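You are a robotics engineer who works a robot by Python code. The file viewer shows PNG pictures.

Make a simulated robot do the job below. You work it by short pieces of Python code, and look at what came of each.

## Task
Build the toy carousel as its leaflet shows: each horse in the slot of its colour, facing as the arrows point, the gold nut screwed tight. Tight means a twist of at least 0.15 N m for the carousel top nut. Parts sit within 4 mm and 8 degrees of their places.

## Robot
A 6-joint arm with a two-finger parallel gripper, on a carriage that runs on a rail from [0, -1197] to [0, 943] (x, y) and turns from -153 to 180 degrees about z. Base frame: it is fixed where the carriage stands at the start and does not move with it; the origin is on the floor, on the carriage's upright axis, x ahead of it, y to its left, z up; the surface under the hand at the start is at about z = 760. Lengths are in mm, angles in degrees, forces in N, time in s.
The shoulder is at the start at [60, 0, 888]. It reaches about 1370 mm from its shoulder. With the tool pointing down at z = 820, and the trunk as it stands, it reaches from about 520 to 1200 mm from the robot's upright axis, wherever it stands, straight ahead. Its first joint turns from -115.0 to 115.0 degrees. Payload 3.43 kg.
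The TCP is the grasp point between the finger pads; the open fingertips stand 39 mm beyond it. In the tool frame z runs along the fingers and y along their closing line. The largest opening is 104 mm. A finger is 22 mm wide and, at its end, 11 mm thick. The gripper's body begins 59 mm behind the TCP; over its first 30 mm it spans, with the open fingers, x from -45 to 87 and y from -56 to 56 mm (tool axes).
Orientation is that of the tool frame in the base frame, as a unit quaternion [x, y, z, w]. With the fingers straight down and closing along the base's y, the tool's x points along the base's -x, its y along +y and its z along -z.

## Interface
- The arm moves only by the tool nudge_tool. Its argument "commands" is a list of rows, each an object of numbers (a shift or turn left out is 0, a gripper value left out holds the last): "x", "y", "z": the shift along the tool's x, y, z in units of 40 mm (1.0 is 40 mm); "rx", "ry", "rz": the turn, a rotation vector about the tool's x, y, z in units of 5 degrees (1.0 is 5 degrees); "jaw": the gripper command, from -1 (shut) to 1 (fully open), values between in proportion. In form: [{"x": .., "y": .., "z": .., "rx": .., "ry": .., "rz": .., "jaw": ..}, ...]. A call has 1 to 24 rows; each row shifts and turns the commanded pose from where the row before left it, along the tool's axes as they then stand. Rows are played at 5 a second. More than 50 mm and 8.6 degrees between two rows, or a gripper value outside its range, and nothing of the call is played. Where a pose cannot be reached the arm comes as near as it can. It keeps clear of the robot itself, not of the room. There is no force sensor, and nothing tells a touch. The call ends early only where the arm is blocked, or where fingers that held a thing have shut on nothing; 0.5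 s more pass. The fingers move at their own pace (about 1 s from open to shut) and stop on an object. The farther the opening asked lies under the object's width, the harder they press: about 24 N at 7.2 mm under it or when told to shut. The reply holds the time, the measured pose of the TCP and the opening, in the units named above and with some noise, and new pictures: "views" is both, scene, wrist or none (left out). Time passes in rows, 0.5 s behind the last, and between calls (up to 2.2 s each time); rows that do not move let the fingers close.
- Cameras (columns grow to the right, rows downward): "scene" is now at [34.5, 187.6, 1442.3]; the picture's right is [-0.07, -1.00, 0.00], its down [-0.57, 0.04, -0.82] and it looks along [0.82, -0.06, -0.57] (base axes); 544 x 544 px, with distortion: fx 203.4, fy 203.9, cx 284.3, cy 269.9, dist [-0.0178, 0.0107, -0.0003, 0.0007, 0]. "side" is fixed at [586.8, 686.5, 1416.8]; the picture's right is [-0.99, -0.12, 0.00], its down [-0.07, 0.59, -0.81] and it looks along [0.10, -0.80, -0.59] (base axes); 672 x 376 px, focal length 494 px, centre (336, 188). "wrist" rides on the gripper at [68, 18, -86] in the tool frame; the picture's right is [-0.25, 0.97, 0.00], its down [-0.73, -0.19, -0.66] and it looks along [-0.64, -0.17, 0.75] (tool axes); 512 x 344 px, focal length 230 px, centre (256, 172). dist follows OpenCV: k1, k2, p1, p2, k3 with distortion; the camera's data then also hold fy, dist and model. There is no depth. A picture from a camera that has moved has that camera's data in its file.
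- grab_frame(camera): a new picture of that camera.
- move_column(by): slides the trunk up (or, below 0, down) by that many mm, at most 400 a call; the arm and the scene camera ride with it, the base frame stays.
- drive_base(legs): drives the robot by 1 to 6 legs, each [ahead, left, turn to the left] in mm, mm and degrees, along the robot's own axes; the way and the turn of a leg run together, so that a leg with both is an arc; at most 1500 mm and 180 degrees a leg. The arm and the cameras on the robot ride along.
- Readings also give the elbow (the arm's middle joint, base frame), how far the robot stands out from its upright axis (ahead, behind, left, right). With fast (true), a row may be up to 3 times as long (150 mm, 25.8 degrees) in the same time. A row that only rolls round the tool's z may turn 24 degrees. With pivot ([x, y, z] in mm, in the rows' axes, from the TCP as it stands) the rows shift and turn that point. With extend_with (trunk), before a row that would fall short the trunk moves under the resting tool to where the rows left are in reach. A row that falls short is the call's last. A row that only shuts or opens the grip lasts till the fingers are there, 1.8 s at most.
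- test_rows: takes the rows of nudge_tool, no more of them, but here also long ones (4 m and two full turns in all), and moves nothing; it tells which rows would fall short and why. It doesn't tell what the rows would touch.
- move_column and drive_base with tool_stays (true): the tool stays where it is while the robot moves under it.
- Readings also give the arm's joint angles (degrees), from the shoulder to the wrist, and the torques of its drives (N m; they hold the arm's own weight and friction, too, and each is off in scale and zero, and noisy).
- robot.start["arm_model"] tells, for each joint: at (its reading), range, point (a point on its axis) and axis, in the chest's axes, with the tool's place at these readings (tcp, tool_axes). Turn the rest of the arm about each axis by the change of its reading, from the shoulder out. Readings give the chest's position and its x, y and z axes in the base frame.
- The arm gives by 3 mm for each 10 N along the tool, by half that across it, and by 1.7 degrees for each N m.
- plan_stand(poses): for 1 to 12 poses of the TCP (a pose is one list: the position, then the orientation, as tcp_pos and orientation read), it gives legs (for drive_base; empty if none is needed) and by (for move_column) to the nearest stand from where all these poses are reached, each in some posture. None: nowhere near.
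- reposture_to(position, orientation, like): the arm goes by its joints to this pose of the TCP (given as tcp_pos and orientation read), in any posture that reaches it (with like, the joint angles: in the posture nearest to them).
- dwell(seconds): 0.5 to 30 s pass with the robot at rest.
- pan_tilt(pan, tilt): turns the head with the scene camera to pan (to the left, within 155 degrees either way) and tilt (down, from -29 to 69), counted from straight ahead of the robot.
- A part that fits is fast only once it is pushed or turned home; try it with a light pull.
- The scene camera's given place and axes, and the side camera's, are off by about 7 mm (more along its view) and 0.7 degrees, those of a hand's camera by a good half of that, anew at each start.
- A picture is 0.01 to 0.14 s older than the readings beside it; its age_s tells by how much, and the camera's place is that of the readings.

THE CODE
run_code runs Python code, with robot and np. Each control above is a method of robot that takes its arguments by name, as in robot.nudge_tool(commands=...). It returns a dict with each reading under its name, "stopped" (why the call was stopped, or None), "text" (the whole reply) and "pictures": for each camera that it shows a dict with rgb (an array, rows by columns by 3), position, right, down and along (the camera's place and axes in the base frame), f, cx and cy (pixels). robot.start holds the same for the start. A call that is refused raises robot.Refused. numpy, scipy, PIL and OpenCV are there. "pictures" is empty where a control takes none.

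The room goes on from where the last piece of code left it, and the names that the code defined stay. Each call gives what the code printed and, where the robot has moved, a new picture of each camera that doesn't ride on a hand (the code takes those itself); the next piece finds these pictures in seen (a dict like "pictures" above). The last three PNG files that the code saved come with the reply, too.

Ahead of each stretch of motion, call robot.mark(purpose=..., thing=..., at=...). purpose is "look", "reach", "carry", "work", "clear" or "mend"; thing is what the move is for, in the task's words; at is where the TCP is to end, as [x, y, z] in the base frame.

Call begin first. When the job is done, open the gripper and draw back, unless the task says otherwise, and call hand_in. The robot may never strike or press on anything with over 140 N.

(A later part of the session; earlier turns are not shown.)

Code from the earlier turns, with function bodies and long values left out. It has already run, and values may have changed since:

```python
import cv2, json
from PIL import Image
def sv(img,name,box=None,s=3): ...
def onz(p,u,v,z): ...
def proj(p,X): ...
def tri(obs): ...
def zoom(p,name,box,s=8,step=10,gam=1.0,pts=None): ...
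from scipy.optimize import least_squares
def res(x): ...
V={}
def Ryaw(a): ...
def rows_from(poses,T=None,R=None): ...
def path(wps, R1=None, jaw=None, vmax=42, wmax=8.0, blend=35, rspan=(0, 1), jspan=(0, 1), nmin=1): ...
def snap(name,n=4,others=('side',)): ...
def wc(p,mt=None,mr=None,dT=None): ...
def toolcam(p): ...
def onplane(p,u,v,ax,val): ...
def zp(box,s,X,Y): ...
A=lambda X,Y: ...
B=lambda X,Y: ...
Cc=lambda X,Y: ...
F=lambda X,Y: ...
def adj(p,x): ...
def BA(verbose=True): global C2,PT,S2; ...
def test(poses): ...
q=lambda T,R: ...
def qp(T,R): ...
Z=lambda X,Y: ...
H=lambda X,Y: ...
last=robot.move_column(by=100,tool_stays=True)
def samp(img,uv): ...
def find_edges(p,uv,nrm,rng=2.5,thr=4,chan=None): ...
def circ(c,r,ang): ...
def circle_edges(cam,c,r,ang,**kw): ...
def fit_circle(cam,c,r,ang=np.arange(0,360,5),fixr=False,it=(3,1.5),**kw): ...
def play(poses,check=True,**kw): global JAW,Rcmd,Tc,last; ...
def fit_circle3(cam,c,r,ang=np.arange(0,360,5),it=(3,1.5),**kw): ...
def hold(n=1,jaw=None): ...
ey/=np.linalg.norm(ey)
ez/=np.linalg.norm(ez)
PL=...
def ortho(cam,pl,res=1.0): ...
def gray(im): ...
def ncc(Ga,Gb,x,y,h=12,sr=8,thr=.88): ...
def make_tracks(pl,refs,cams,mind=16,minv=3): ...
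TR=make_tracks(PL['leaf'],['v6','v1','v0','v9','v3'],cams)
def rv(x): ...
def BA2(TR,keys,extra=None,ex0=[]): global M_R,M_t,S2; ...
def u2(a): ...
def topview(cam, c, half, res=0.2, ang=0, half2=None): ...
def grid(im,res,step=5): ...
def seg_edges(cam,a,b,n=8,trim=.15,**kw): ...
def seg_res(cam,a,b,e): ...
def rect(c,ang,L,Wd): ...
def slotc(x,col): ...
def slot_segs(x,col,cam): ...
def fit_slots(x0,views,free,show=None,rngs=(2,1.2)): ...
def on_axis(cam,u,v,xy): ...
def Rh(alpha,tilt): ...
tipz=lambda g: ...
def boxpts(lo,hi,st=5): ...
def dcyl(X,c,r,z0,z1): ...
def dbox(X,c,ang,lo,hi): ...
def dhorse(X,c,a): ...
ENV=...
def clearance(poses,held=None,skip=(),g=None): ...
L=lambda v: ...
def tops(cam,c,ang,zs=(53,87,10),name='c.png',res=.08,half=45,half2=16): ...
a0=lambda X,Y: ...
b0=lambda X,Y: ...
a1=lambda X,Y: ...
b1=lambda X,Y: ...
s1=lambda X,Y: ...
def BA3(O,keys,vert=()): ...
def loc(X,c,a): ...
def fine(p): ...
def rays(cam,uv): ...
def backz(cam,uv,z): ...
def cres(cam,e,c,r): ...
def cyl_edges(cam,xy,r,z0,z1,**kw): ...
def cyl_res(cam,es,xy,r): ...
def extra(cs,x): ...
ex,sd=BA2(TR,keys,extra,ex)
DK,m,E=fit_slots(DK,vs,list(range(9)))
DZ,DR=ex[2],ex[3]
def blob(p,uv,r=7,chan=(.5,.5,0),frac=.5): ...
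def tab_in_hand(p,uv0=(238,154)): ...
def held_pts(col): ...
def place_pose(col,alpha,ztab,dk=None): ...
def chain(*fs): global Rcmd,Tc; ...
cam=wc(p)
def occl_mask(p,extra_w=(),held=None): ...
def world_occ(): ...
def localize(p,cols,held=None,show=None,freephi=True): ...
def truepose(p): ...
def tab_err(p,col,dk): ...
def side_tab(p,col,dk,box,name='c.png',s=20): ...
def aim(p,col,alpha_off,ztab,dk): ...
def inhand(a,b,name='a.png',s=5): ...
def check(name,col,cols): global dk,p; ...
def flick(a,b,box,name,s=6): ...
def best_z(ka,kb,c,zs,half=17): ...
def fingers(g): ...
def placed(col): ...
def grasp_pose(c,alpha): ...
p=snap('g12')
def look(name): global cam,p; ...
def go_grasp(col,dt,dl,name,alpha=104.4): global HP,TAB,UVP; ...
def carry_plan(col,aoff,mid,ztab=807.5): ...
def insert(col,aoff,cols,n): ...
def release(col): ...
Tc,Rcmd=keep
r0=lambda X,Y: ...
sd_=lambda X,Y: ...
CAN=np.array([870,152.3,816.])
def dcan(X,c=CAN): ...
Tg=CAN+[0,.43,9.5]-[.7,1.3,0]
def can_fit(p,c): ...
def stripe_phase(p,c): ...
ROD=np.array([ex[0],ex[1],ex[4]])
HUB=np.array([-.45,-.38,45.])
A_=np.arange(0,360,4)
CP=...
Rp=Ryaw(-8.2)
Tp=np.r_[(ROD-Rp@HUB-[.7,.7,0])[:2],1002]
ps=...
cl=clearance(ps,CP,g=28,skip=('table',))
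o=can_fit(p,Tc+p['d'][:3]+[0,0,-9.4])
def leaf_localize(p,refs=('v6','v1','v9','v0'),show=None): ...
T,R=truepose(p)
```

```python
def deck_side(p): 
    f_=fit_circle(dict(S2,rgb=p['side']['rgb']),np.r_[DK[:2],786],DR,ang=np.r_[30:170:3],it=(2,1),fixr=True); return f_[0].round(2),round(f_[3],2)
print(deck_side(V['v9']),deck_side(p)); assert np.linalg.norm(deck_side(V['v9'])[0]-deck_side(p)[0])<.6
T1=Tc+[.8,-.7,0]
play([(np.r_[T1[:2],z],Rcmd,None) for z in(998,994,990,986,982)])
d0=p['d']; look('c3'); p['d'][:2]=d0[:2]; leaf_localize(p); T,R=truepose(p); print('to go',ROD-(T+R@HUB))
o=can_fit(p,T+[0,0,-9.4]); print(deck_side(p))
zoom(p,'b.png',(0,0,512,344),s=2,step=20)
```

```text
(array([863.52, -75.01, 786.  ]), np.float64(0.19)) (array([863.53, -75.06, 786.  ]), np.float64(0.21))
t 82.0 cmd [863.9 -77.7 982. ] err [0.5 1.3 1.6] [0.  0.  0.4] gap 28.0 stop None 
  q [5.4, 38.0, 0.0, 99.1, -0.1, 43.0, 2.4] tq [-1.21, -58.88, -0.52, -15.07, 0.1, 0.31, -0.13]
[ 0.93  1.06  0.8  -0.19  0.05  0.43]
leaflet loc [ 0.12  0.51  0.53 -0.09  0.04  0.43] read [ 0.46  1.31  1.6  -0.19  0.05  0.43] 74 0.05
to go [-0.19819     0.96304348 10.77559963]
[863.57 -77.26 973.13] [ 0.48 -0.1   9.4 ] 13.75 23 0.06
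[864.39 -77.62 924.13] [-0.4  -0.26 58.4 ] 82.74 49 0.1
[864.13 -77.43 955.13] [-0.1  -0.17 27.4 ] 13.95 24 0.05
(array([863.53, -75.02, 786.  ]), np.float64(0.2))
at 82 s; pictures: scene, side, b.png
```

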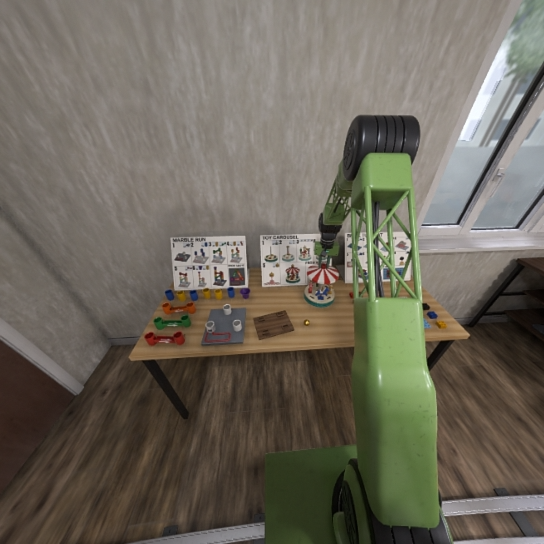

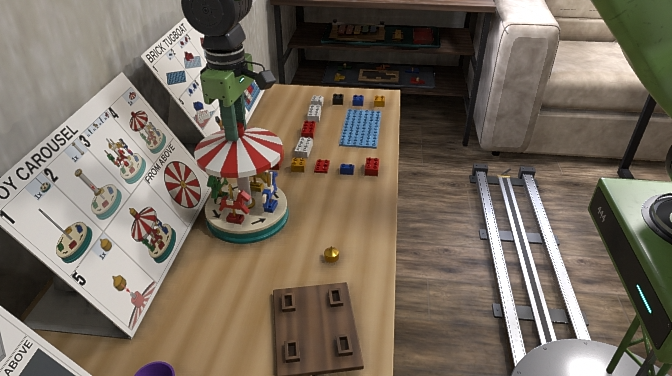

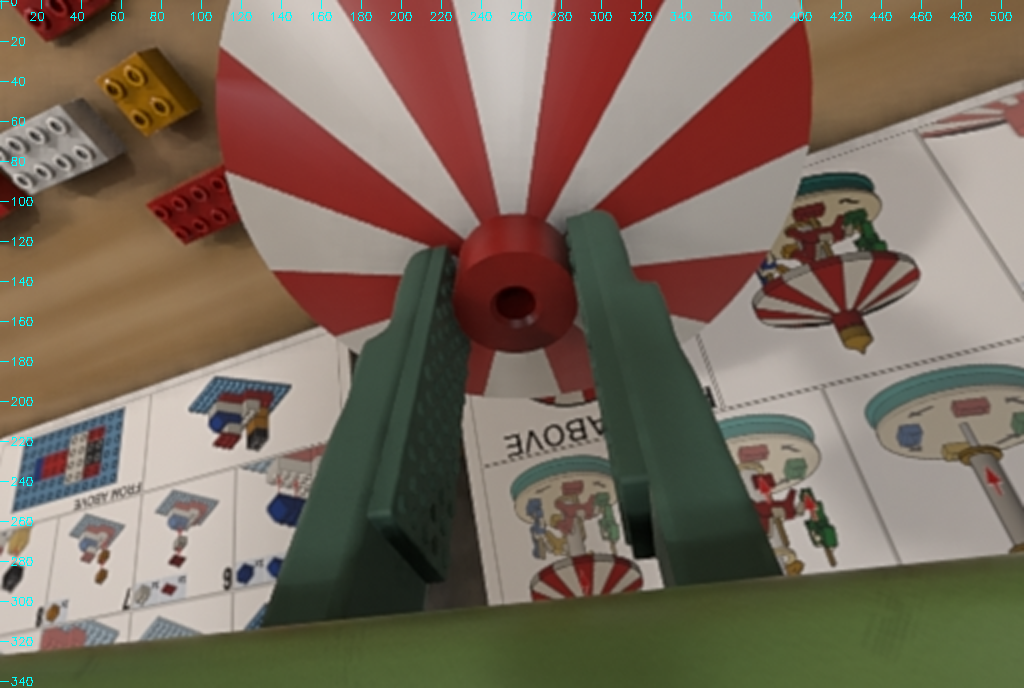

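```python
T1=Tc+[0,.6,0]
play([(np.r_[T1[:2],z],Rcmd,None) for z in(979,975,972)])
assert last['tcp_pos'][2]-Tc[2]<2.2
play([(np.r_[T1[:2],z],Rcmd,None) for z in(966,959,952,947,944)])
d0=p['d']; look('c4'); p['d'][:2]=d0[:2]; p['d'][2]=p['Tm'][2]-Tc[2]; leaf_localize(p); T,R=truepose(p); print('to go',ROD-(T+R@HUB))
o=can_fit(p,T+[0,0,-9.4]); print(deck_side(p))
zoom(p,'b.png',(200,90,320,210),s=8,pts=proj(wc(p),circ(ROD,2.9,np.arange(0,360,20))))
zoom(p['side'],'c.png',(180,100,300,250),s=6)
```

```text
t 83.1 cmd [863.9 -77.1 972. ] err [ 1.6  0.6 -0.1] [0.  0.  0.4] gap 28.0 stop None 
  q [5.4, 38.5, 0.0, 99.5, -0.1, 42.0, 2.5] tq [-3.13, -60.64, 1.46, -15.12, -0.03, 0.24, 0.0]
t 84.2 cmd [863.9 -77.1 944. ] err [0.8 1.1 1.6] [-0.12 -0.11  0.4 ] gap 28.0 stop None 
  q [5.3, 40.0, 0.0, 100.4, -0.2, 39.6, 2.6] tq [-3.82, -61.32, -0.15, -14.32, 0.06, 0.28, -0.31]
[ 1.08  0.96  0.8  -0.12 -0.04  0.41]
leaflet loc [ 0.35  1.19  1.76 -0.15 -0.01  0.42] read [ 0.76  1.11  1.6  -0.12 -0.04  0.41] 64 0.053
to go [-0.46678004 -0.28136629 47.54836014]
[863.91 -76.11 936.36] [ 0.36 -0.22  9.4 ] 13.75 23 0.04
[864.94 -76.44 887.36] [-0.67 -0.29 58.4 ] 82.77 48 0.11
[864.37 -76.18 918.36] [-0.09 -0.18 27.4 ] 13.95 25 0.06
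(array([863.48, -75.08, 786.  ]), np.float64(0.21))
at 84 s; pictures: scene, side, b.png, c.png
```

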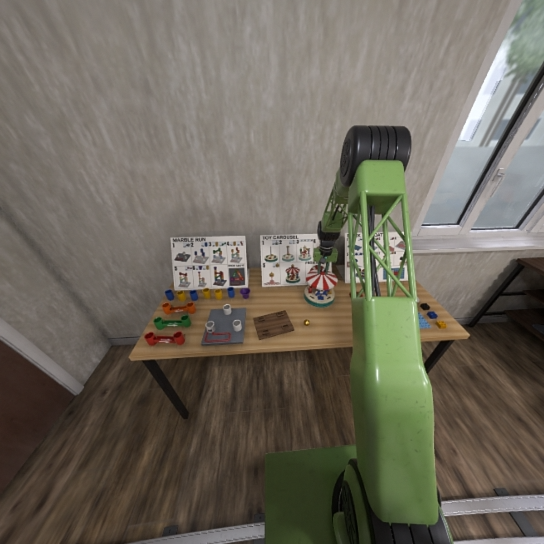

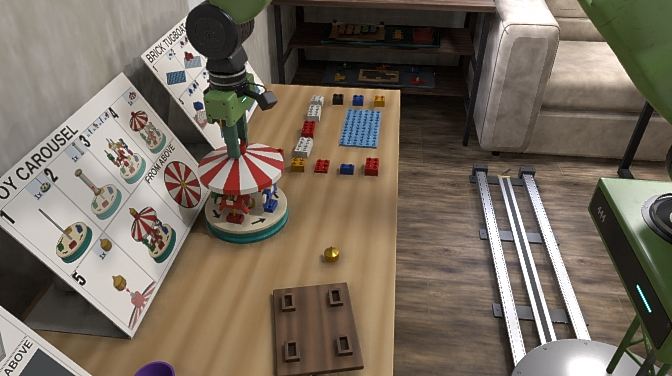

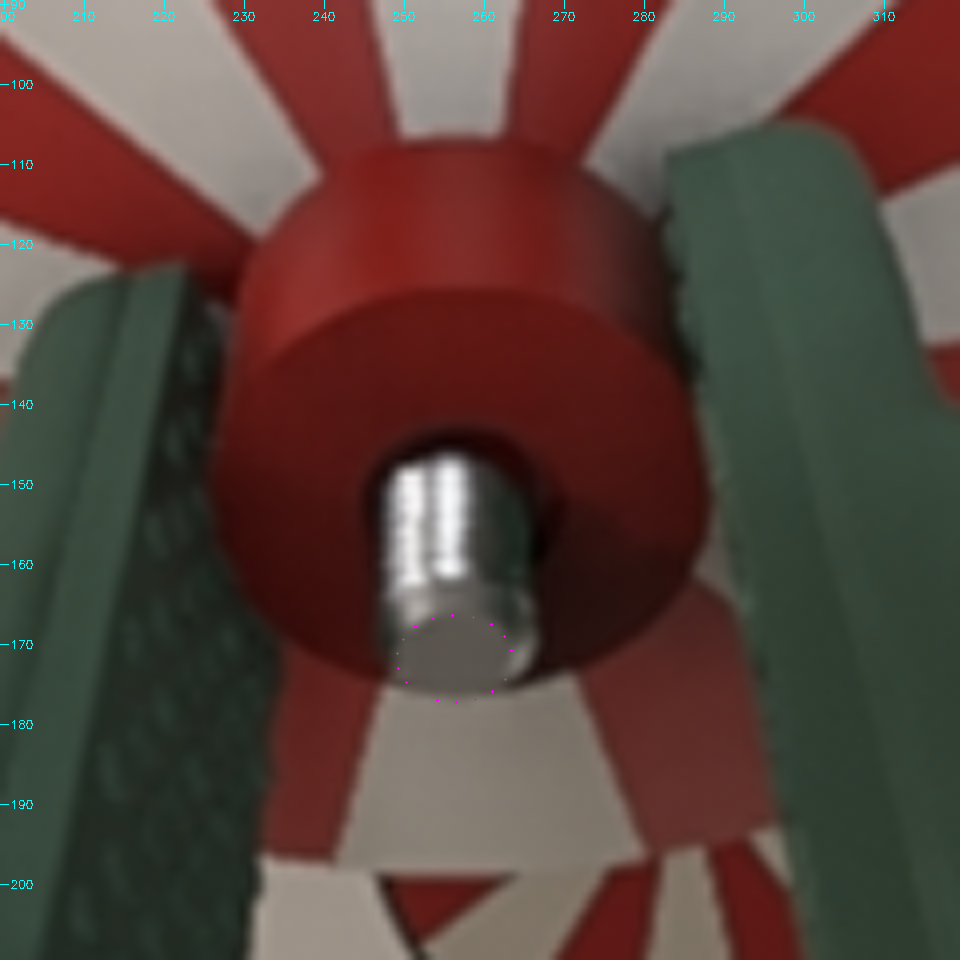

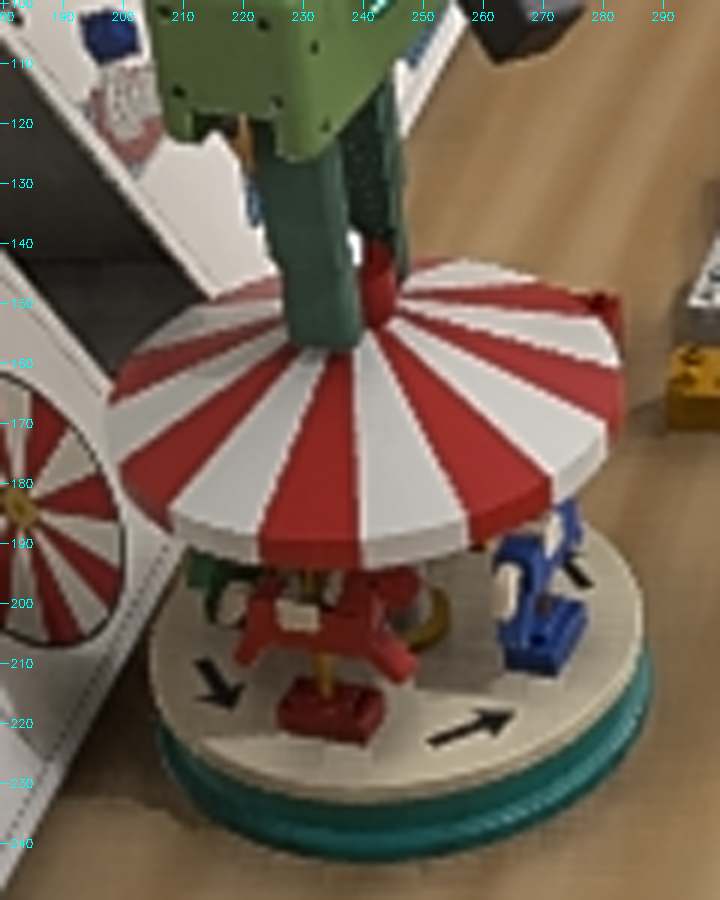

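```python
play([(Tc-[0,0,2],Rcmd,None)])
d0=p['d']; look('c5'); p['d'][:2]=d0[:2]; p['d'][2]=p['Tm'][2]-Tc[2]; leaf_localize(p); T,R=truepose(p); print(T)
ims=[]
N0=np.array([677,21,775.])
for k in['v4','g0','g1','b2','b4','v3']:
    u,v=proj(wc(V[k]),N0)[0].round().astype(int); print(k,u-32,v-32)
    im=cv2.copyMakeBorder(V[k]['rgb'],40,40,40,40,cv2.BORDER_CONSTANT)[v+8:v+72,u+8:u+72]; ims.append(cv2.resize((255*(im/255.)**.7).astype(np.uint8),None,fx=7,fy=7,interpolation=cv2.INTER_CUBIC))
Image.fromarray(np.vstack([np.hstack(ims[:3]),np.hstack(ims[3:])])).save('a.png')
sv(ortho(wc(V['c0']),(PT['leafR']+ey*415+ez*140,-ey,-ez,110,140),.15)[0],'b.png',s=1)
```

```text
t 84.6 cmd [863.9 -77.1 942. ] err [0.7 1.  3.5] [-0.13 -0.22  0.29] gap 28.0 stop None 
  q [5.3, 40.0, 0.0, 100.4, -0.2, 39.4, 2.6] tq [-4.01, -53.57, 0.79, -13.71, 0.05, -0.09, -0.17]
[ 1.03  0.91  1.75 -0.12 -0.11  0.4 ]
leaflet loc [ 0.27  1.19  3.78 -0.14 -0.1   0.42] read [ 0.66  1.01  3.5  -0.12 -0.11  0.4 ] 64 0.052
[864.21684682 -75.92665167 945.77541567]
v4 430 81
g0 252 218
g1 255 266
b2 49 53
b4 29 49
v3 362 28
at 85 s; pictures: scene, side, a.png, b.png
```

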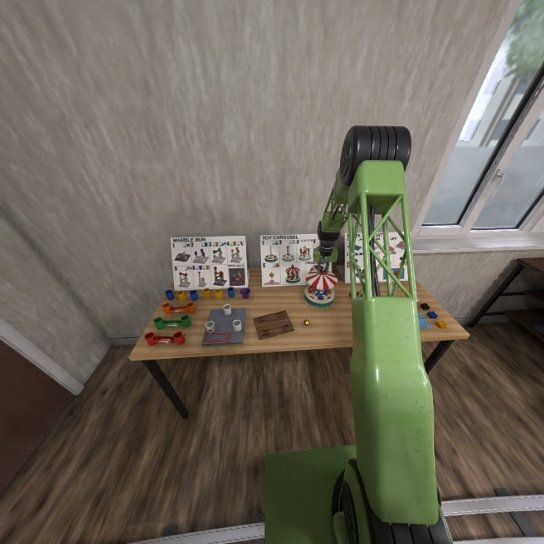

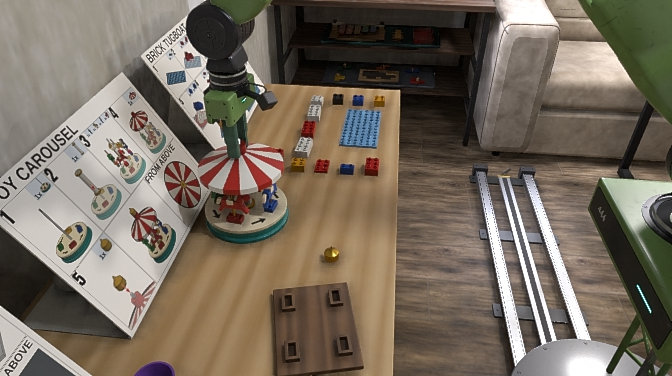

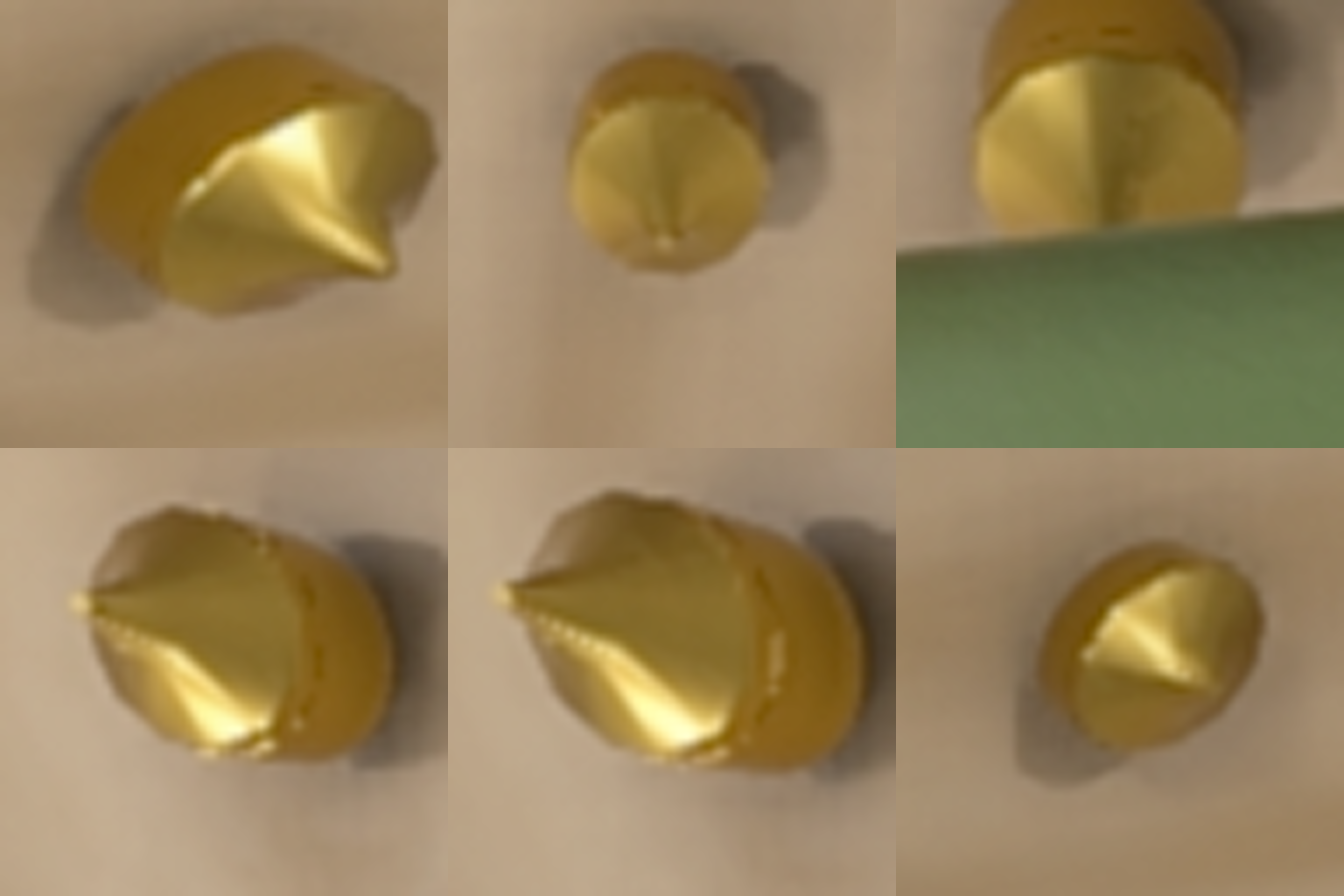

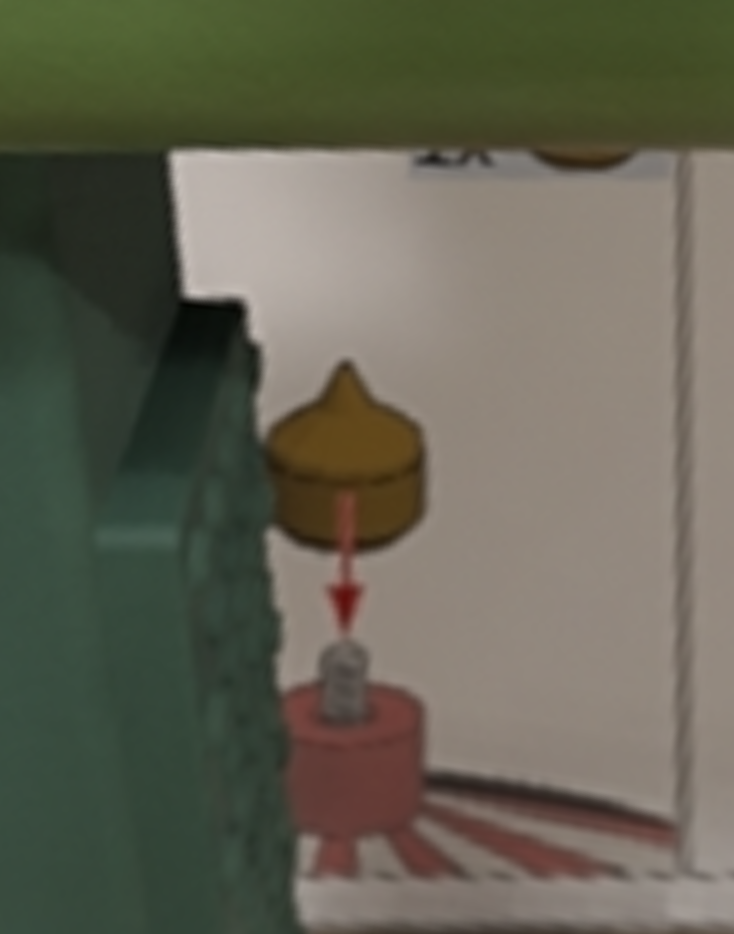

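```python
NT,e=tri([(wc(V['v4']),*zp((430,81),7,383,268)),(wc(V['g0']),*zp((252,218),7,216,243)),(wc(V['b2']),*zp((49,53),7,80,155)),(wc(V['v3']),*zp((362,28),7,317,239))]); print(NT,e)
for k,a in[('v4',np.r_[180:300:5]),('b2',np.r_[-100:30:5]),('g0',np.r_[40:160:5]),('v3',np.r_[170:290:5])]:
    for z in(758,761):
        f_=fit_circle(wc(V[k]),np.r_[NT[:2],z],14,ang=a,fixr=True); print(k,f_[0].round(1),round(f_[3],2))
CANP=np.array([864.6,-76.3,935.5]); ENV['canopy']=lambda X:dcan(X,CANP)
ENV['nut']=lambda X:np.minimum(dcyl(X,NT,14,760,776),dcyl(X,NT,5,760,NT[2]))
robot.mark(purpose='clear',thing='carousel canopy',at=L(Tc+[0,0,3.5]))
T1=Tc+[0,0,3.2]; play([(T1,Rcmd,None),(T1,Rcmd,46)]); assert last['finger_gap']>42
Tg=np.r_[NT[:2],788]-[.7,.8,0]
ps=path([Tc+[0,0,45],Tc+[-110,50,35],Tg+[0,0,110],Tg+[0,0,45]],R1=Ryaw(80),rspan=(.1,.95),blend=40)
cl=clearance(ps); print(len(ps),cl,test(ps))
```

```text
[675.7287473   27.06222452 789.25978816] [array([0.3, 0.1]), array([0.5, 0.1]), array([0.2, 0.3]), array([ 0.1, -0.5])]
v4 [679.4  26.2 758. ] 0.39
v4 [676.4  28.1 761. ] 0.1
b2 [673.6  28.7 758. ] 0.06
b2 [675.7  27.5 761. ] 0.07
g0 [675.7  25.7 758. ] 0.08
g0 [675.7  27.  761. ] 0.09
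v3 [677.9  29.  758. ] 0.07
v3 [676.8  27.7 761. ] 0.07
t 85.3 cmd [863.9 -77.1 945.2] err [1.  1.6 1.1] [-0.02 -0.23 -0.06] gap 46.3 stop None 
  q [5.3, 39.9, 0.0, 100.6, -0.2, 39.3, 3.0] tq [-2.06, -60.6, 2.05, -16.45, 0.13, 0.37, 0.12]
14 {'rod': (17.1, 2), 'column': (18.6, 0), 'canopy': (6.7, 0), 'nut': (23.4, 13)} every row is in reach
at 85 s; pictures: scene, side
```

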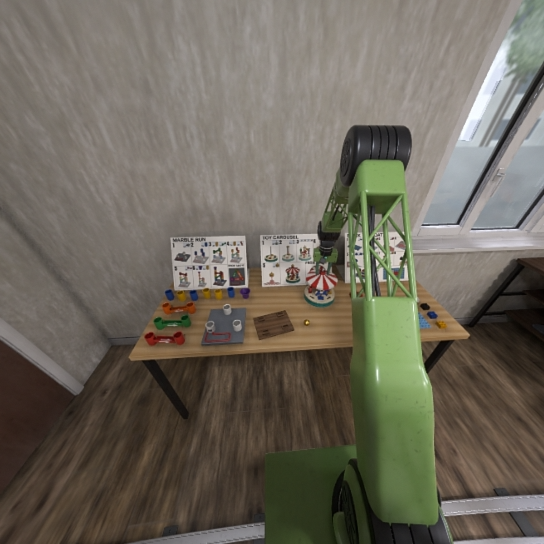

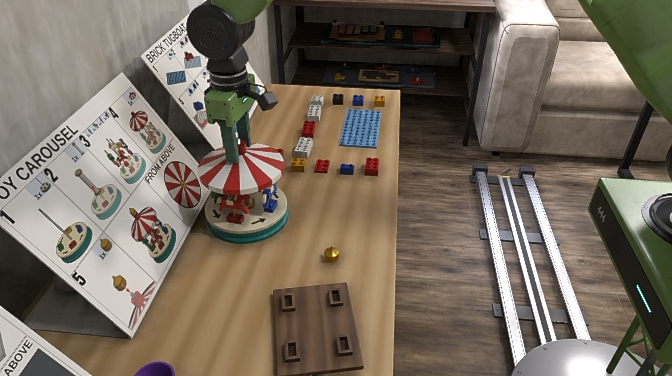

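```python
robot.mark(purpose='reach',thing='gold nut',at=L(Tg))
play(ps); look('n0')
def nut_fit(p,c,show=None):
    cam=wc(p); T,R=truepose(p); a0=np.degrees(np.arctan2(*(cam['position']-c)[1::-1]))
    f_=fit_circle(cam,c,14,ang=a0+np.r_[-55:56:4],fixr=True); print('foot',f_[0].round(2),(R.T@(f_[0]-T)).round(2),round(f_[3],2))
    if show:
        u,v=proj(cam,c+[0,0,14])[0].astype(int); zoom(p,show,(u-50,max(0,v-50),u+50,v+50),s=10,step=5,gam=.8,pts=np.vstack([f_[2],proj(cam,f_[0]+[0,0,28.3])]))
    return f_[0]
nb=nut_fit(p,np.r_[NT[:2],761],'a.png')
```

```text
t 88.6 cmd [675.   26.3 833. ] err [-0.3  0.7  1.2] [ 0.24 -0.1   0.02] gap 46.3 stop None 
  q [-2.5, 39.5, 0.0, 128.5, 0.7, 11.8, -78.3] tq [-4.25, -52.36, -0.3, -7.6, 0.14, -0.03, -0.11]
[ 0.54  0.77  0.6   0.12 -0.11  0.13]
foot [676.38  28.27 761.  ] [-1.18 -0.48 72.6 ] 0.06
at 89 s; pictures: scene, side, a.png
```

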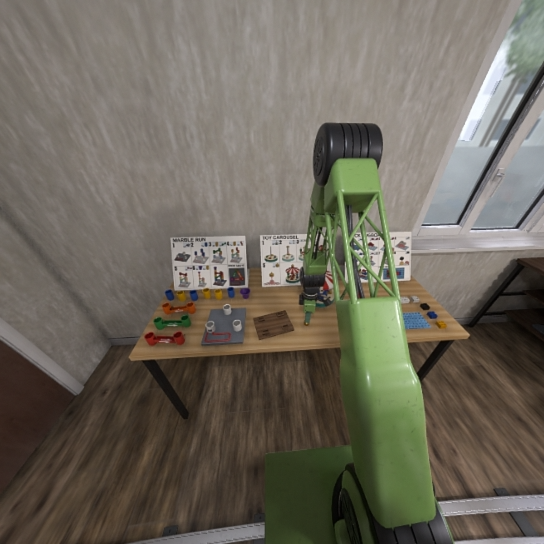

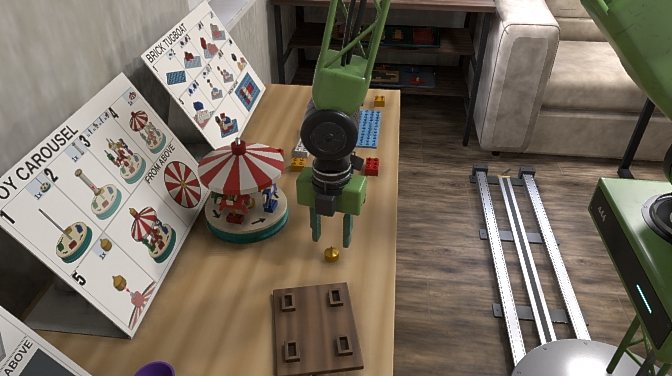

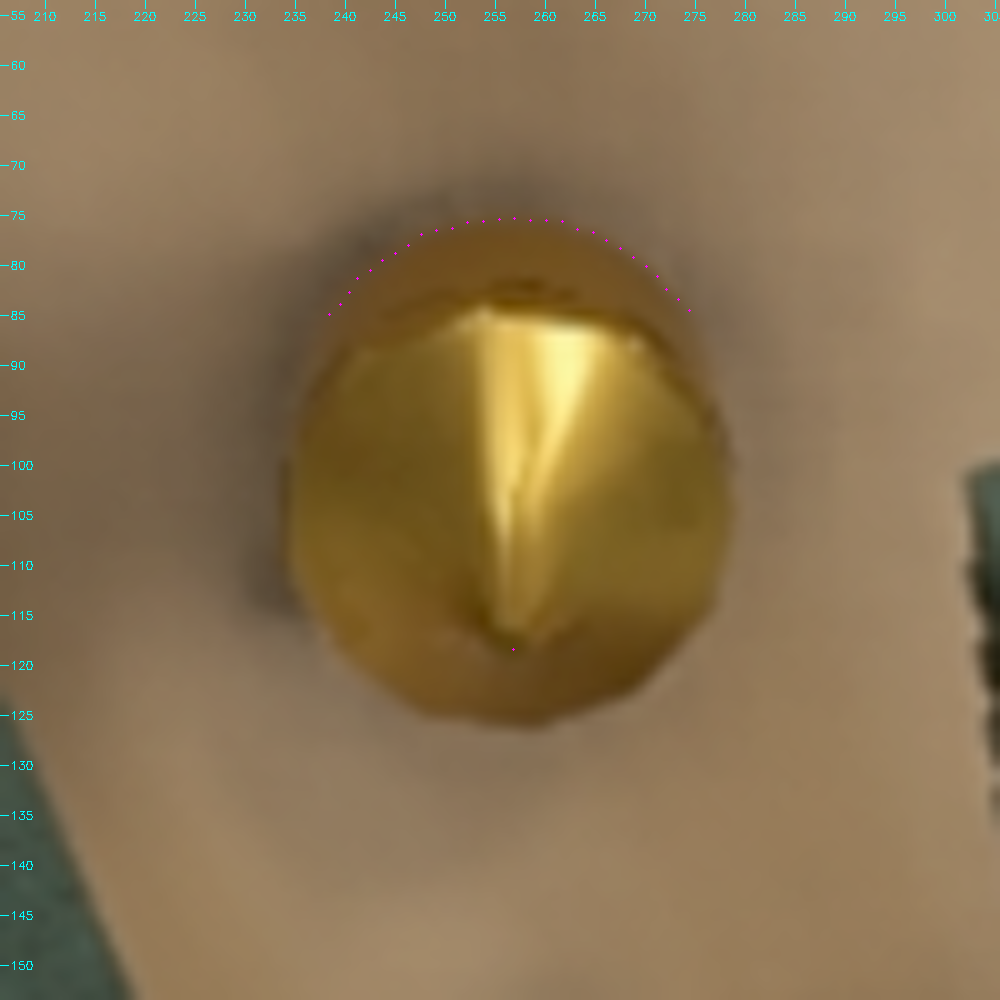

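```python
Tg=np.r_[(Tc+Rcmd@[-.9,0,0])[:2],788.2]
robot.mark(purpose='reach',thing='gold nut',at=L(Tg))
play(path([Tg+[0,0,25],Tg],jaw=37,vmax=16)); look('n1')
nb=nut_fit(p,nb,'a.png')
zoom(p['side'],'c.png',(305,215,360,275),s=12,step=5)
```

```text
t 90.1 cmd [675.2  27.1 788.2] err [-0.6 -0.   0. ] [ 0.15 -0.18  0.02] gap 37.3 stop None 
  q [-2.5, 43.7, 0.0, 128.9, 1.0, 7.3, -78.6] tq [-2.27, -57.78, -1.22, -5.94, 0.12, 0.28, 0.06]
[ 0.41  0.38  0.    0.19 -0.16  0.14]
foot [676.53  27.87 761.  ] [-0.4  -0.81 27.2 ] 0.09
at 90 s; pictures: scene, side, a.png, c.png
```

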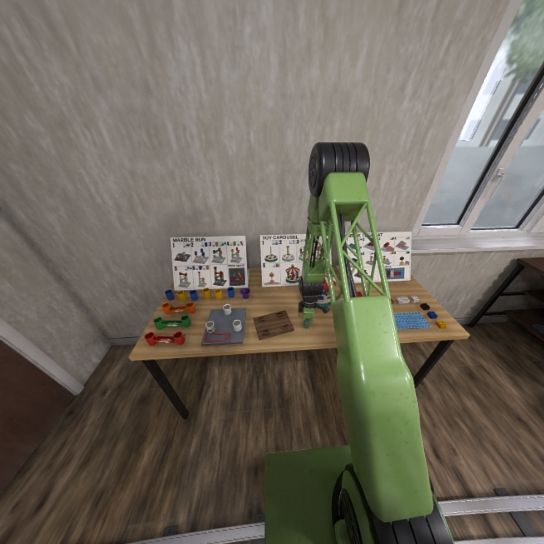

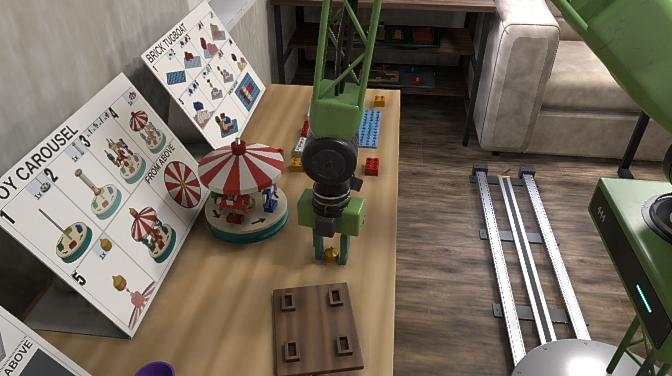

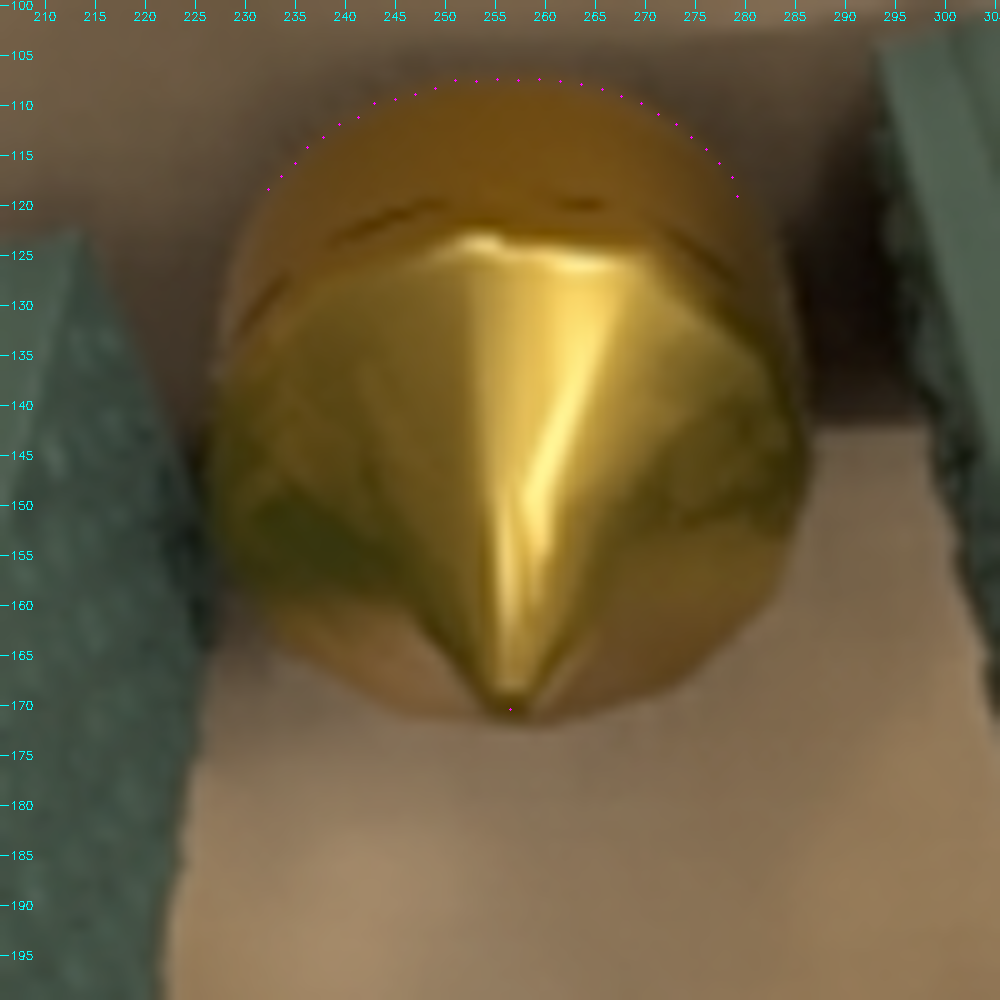

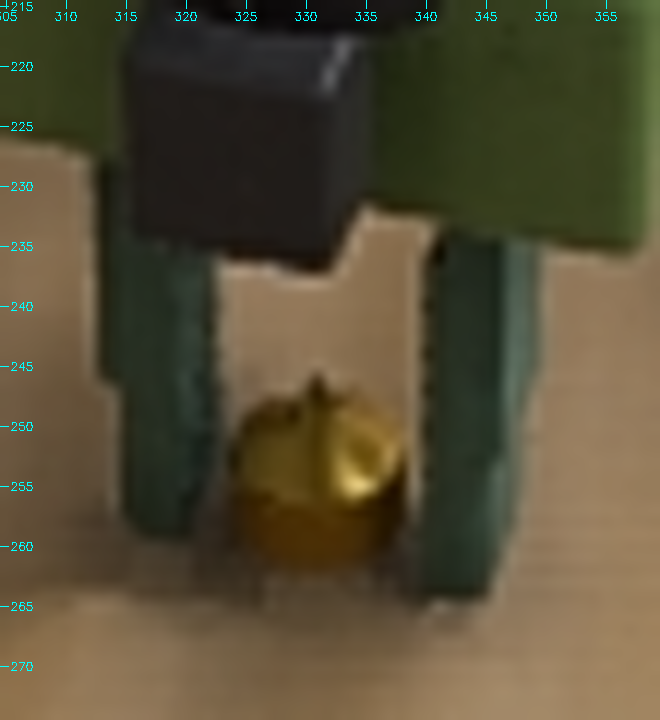

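```python
play([(Tc,Rcmd,0)]); look('n2'); nb=nut_fit(p,nb); assert 25<p['gap']<30
T,R=truepose(p); NUT=R.T@(nb-T); ENV.pop('nut')
NP=np.vstack([circ([0,0,z],r_,np.arange(0,360,15)) for z,r_ in[(28,14),(28,8),(28,2),(14,14)]])
Tp=np.r_[ROD[:2]-[.3,.8],1020]
ps=path([Tc+[0,0,90],[740,-10,1010],Tp+[-25,12,8],Tp],R1=78,rspan=(.03,.97),blend=60)
cl=clearance(ps,NP,g=28,skip=('table',)); print(len(ps),cl); assert min([v[0] for v in cl.values()]+[40])>15
robot.mark(purpose='carry',thing='gold nut',at=[float(Tp[0]),float(Tp[1]),974])
play(ps); look('n3'); print(last['text'])
T,R=truepose(p); nut_fit(p,T+R@NUT)
rim=fit_circle(cam,CANP-[0,0,48.3],82.75,ang=np.r_[50:110:2,215:280:2],it=(3,1.5)); print(rim[0],rim[1],rim[3])
zoom(p,'b.png',(0,0,512,344),s=2.5,step=20,pts=rim[2])
zoom(p,'a.png',(222,55,292,125),s=14,step=5,pts=proj(cam,circ(ROD,2.9,np.arange(0,360,20))))
```

```text
t 90.8 cmd [675.2  27.1 788.2] err [-0.7 -0.1  0.1] [ 0.24 -0.1   0.02] gap 27.6 stop None 
  q [-2.5, 43.7, 0.0, 128.9, 1.1, 7.3, -78.6] tq [-2.1, -54.0, -1.43, -8.16, -0.27, 0.05, 0.15]
[ 0.36  0.33  0.05  0.19 -0.17  0.15]
foot [675.96  28.17 761.  ] [-0.66 -0.23 27.25] 0.08
12 {}
t 93.7 cmd [ 863.9  -77.6 1020. ] err [ 1.4  0.6 -1.3] [ 0.18 -0.27  0.32] gap 27.6 stop None 
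  q [5.5, 36.0, 0.0, 97.5, 0.2, 46.3, -163.9] tq [-0.32, -58.63, 0.6, -16.97, 0.05, 0.15, -0.01]
[ 1.38  0.68 -0.65  0.14 -0.28  0.24]
time_s: 93.7
tcp_pos: [865.3, -77.0, 1018.7]
orientation: [0.982, -0.188, 0.002, -0.002]
finger_gap: 27.6
joint angles: [5.5, 36.0, 0.0, 97.5, 0.2, 46.3, -163.9]
joint torques: [-0.32, -58.63, 0.6, -16.97, 0.05, 0.15, -0.01]
elbow: [503.1, -42.4, 1517.3]
joints allow a turn about the tool's z of: [330.0, 0.0]
trunk travel left (down, up): [-603.0, 387.0]
robot x, y, heading: [1.9, -2.7, -0.1]
stands out: [948.0, 289.0, 1173.0, 1427.0]
chest position: [-0.6, 0.1, 986.0]
chest axes: [[1.0, 0.0, 0.0002], [0.0, 1.0, 0.0], [-0.0002, 0.0, 1.0]]
head pan, tilt: [-4.3, 35.0]
foot [864.88 -76.29 992.1 ] [-0.72 -0.27 27.25] 0.04
[862.33527302 -74.68659516 887.2       ] 82.31168238582413 0.19406774980629393
at 94 s; pictures: scene, side, b.png, a.png
```

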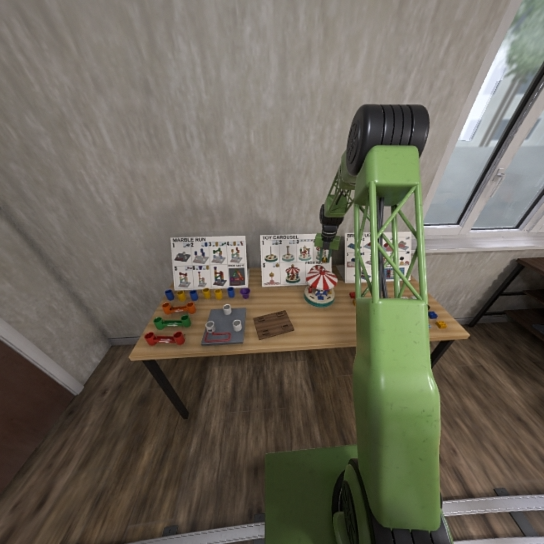

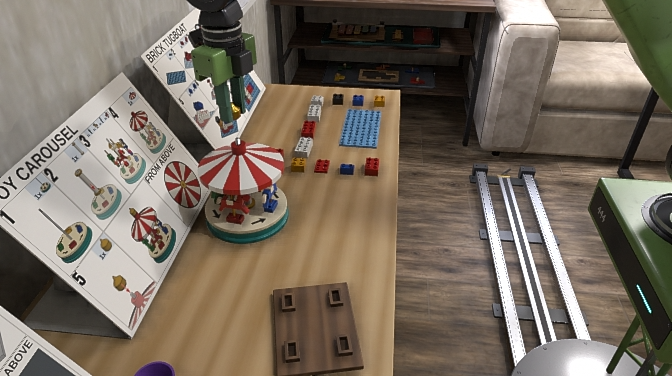

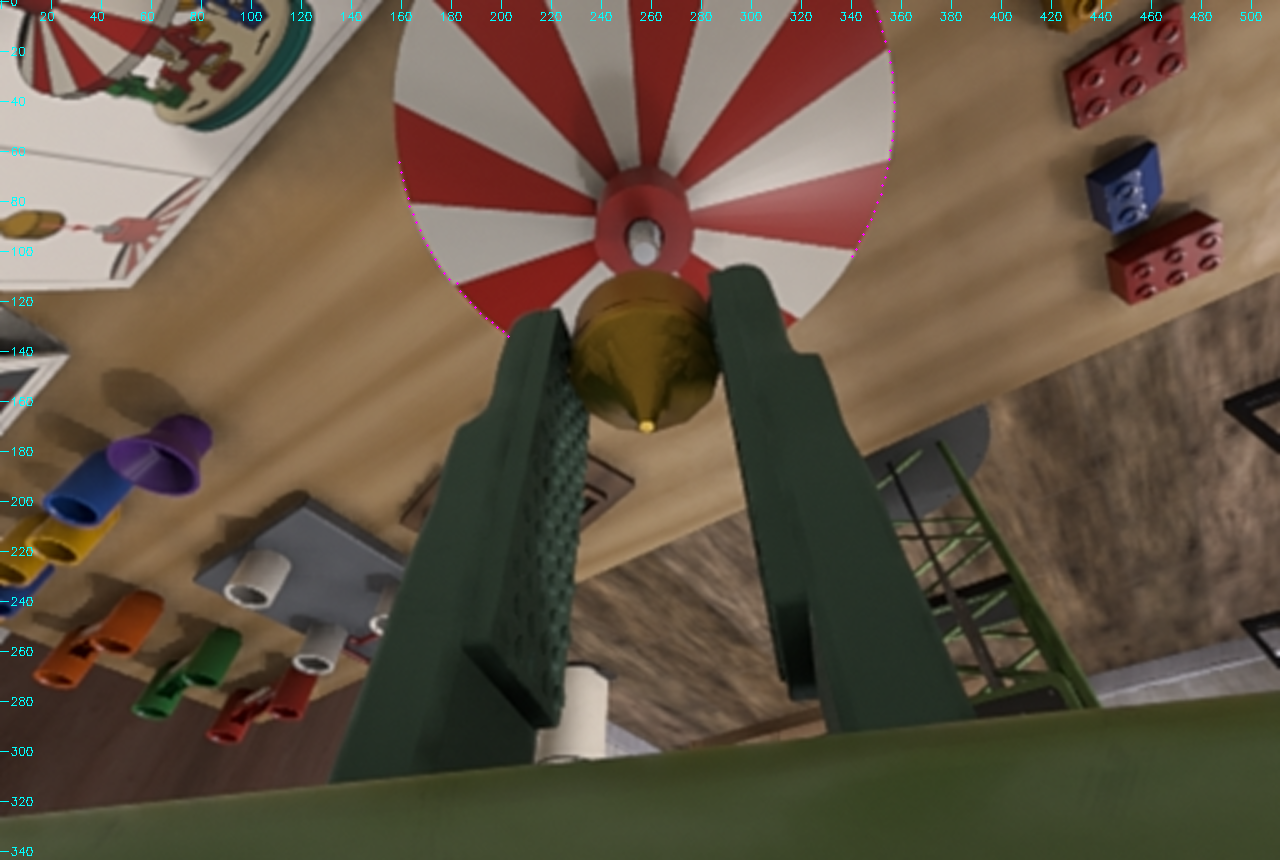

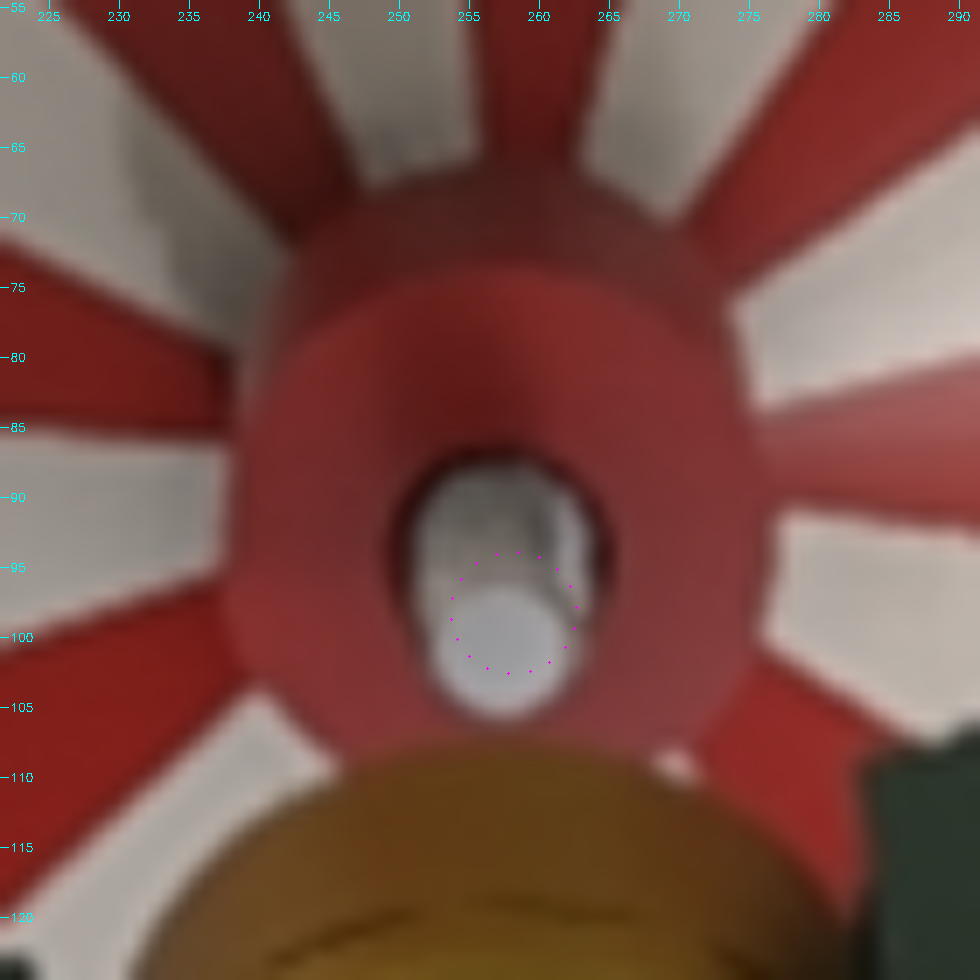

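```python
tip=onz(cam,257.1,100.8,948.3); print('tip',tip,tip-ROD)
def can2(p,c,show=None):
    cam=wc(p); a0=np.degrees(np.arctan2(*(cam['position']-c)[1::-1]))
    rim=fit_circle(cam,np.r_[c[:2],887.2],82.7,ang=a0+np.r_[-115:-50:2,50:115:2],it=(3,1.5)); j=fit_circle(cam,np.r_[c[:2],917.8],13.95,ang=a0+np.r_[-50:51:4],fixr=True)
    print('rim',rim[0].round(2),round(rim[1],2),round(rim[3],2),'junction',j[0].round(2),round(j[3],2))
    if show: zoom(p,show,(0,0,512,344),s=2.5,step=20,pts=np.vstack([rim[2],j[2]]))
    return rim[0],j[0]
rim3,j3=can2(p,tip)
T,R=truepose(p); NUT=np.array([-.72,-.3,27.6]); e=tip-(T+R@NUT); print(e)
R1=rv([-.14,.28,0])@Rcmd; T1=Tc+e+[0,0,3]+Rcmd@NUT-R1@NUT
play(path([T1+[0,0,20],T1],R1=R1,vmax=16)); d0=p['d'].copy(); look('n4'); p['d'][:2]=d0[:2]; cam=wc(p)
rim4,j4=can2(p,tip,'b.png'); T,R=truepose(p); nut_fit(p,T+R@[-.72,-.3,27.25])
print('to go',tip+(j4-j3)-(T+R@NUT),tip+(rim4-rim3)-(T+R@NUT))
zoom(p['side'],'c.png',(215,110,265,165),s=16,step=5)
```

```text
tip [863.29149408 -75.21253966 948.3       ] [-0.94380293  1.54211193 -0.00640789]
rim [861.9  -74.42 887.2 ] 82.38 0.14 junction [862.28 -74.6  917.8 ] 0.11
[ -1.60321737   1.04914986 -43.44908487]
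t 95.0 cmd [862.5 -76.4 979.5] err [0.1 0.1 1.1] [ 0.3  -0.08  0.21] gap 27.6 stop None 
  q [5.4, 38.1, 0.0, 99.2, 0.2, 43.0, -163.7] tq [-3.68, -56.71, 1.85, -13.59, -0.04, -0.03, -0.26]
[ 0.77  0.47  0.53  0.22 -0.04  0.23]
rim [862.55 -75.05 887.2 ] 82.42 0.1 junction [862.95 -75.02 917.8 ] 0.03
foot [863.49 -75.18 952.83] [-0.43 -0.41 27.25] 0.02
to go [ 0.78476267 -0.45153623 -4.17793088] [ 0.75779472 -0.65737665 -4.17793088]
at 95 s; pictures: scene, side, b.png, c.png
```

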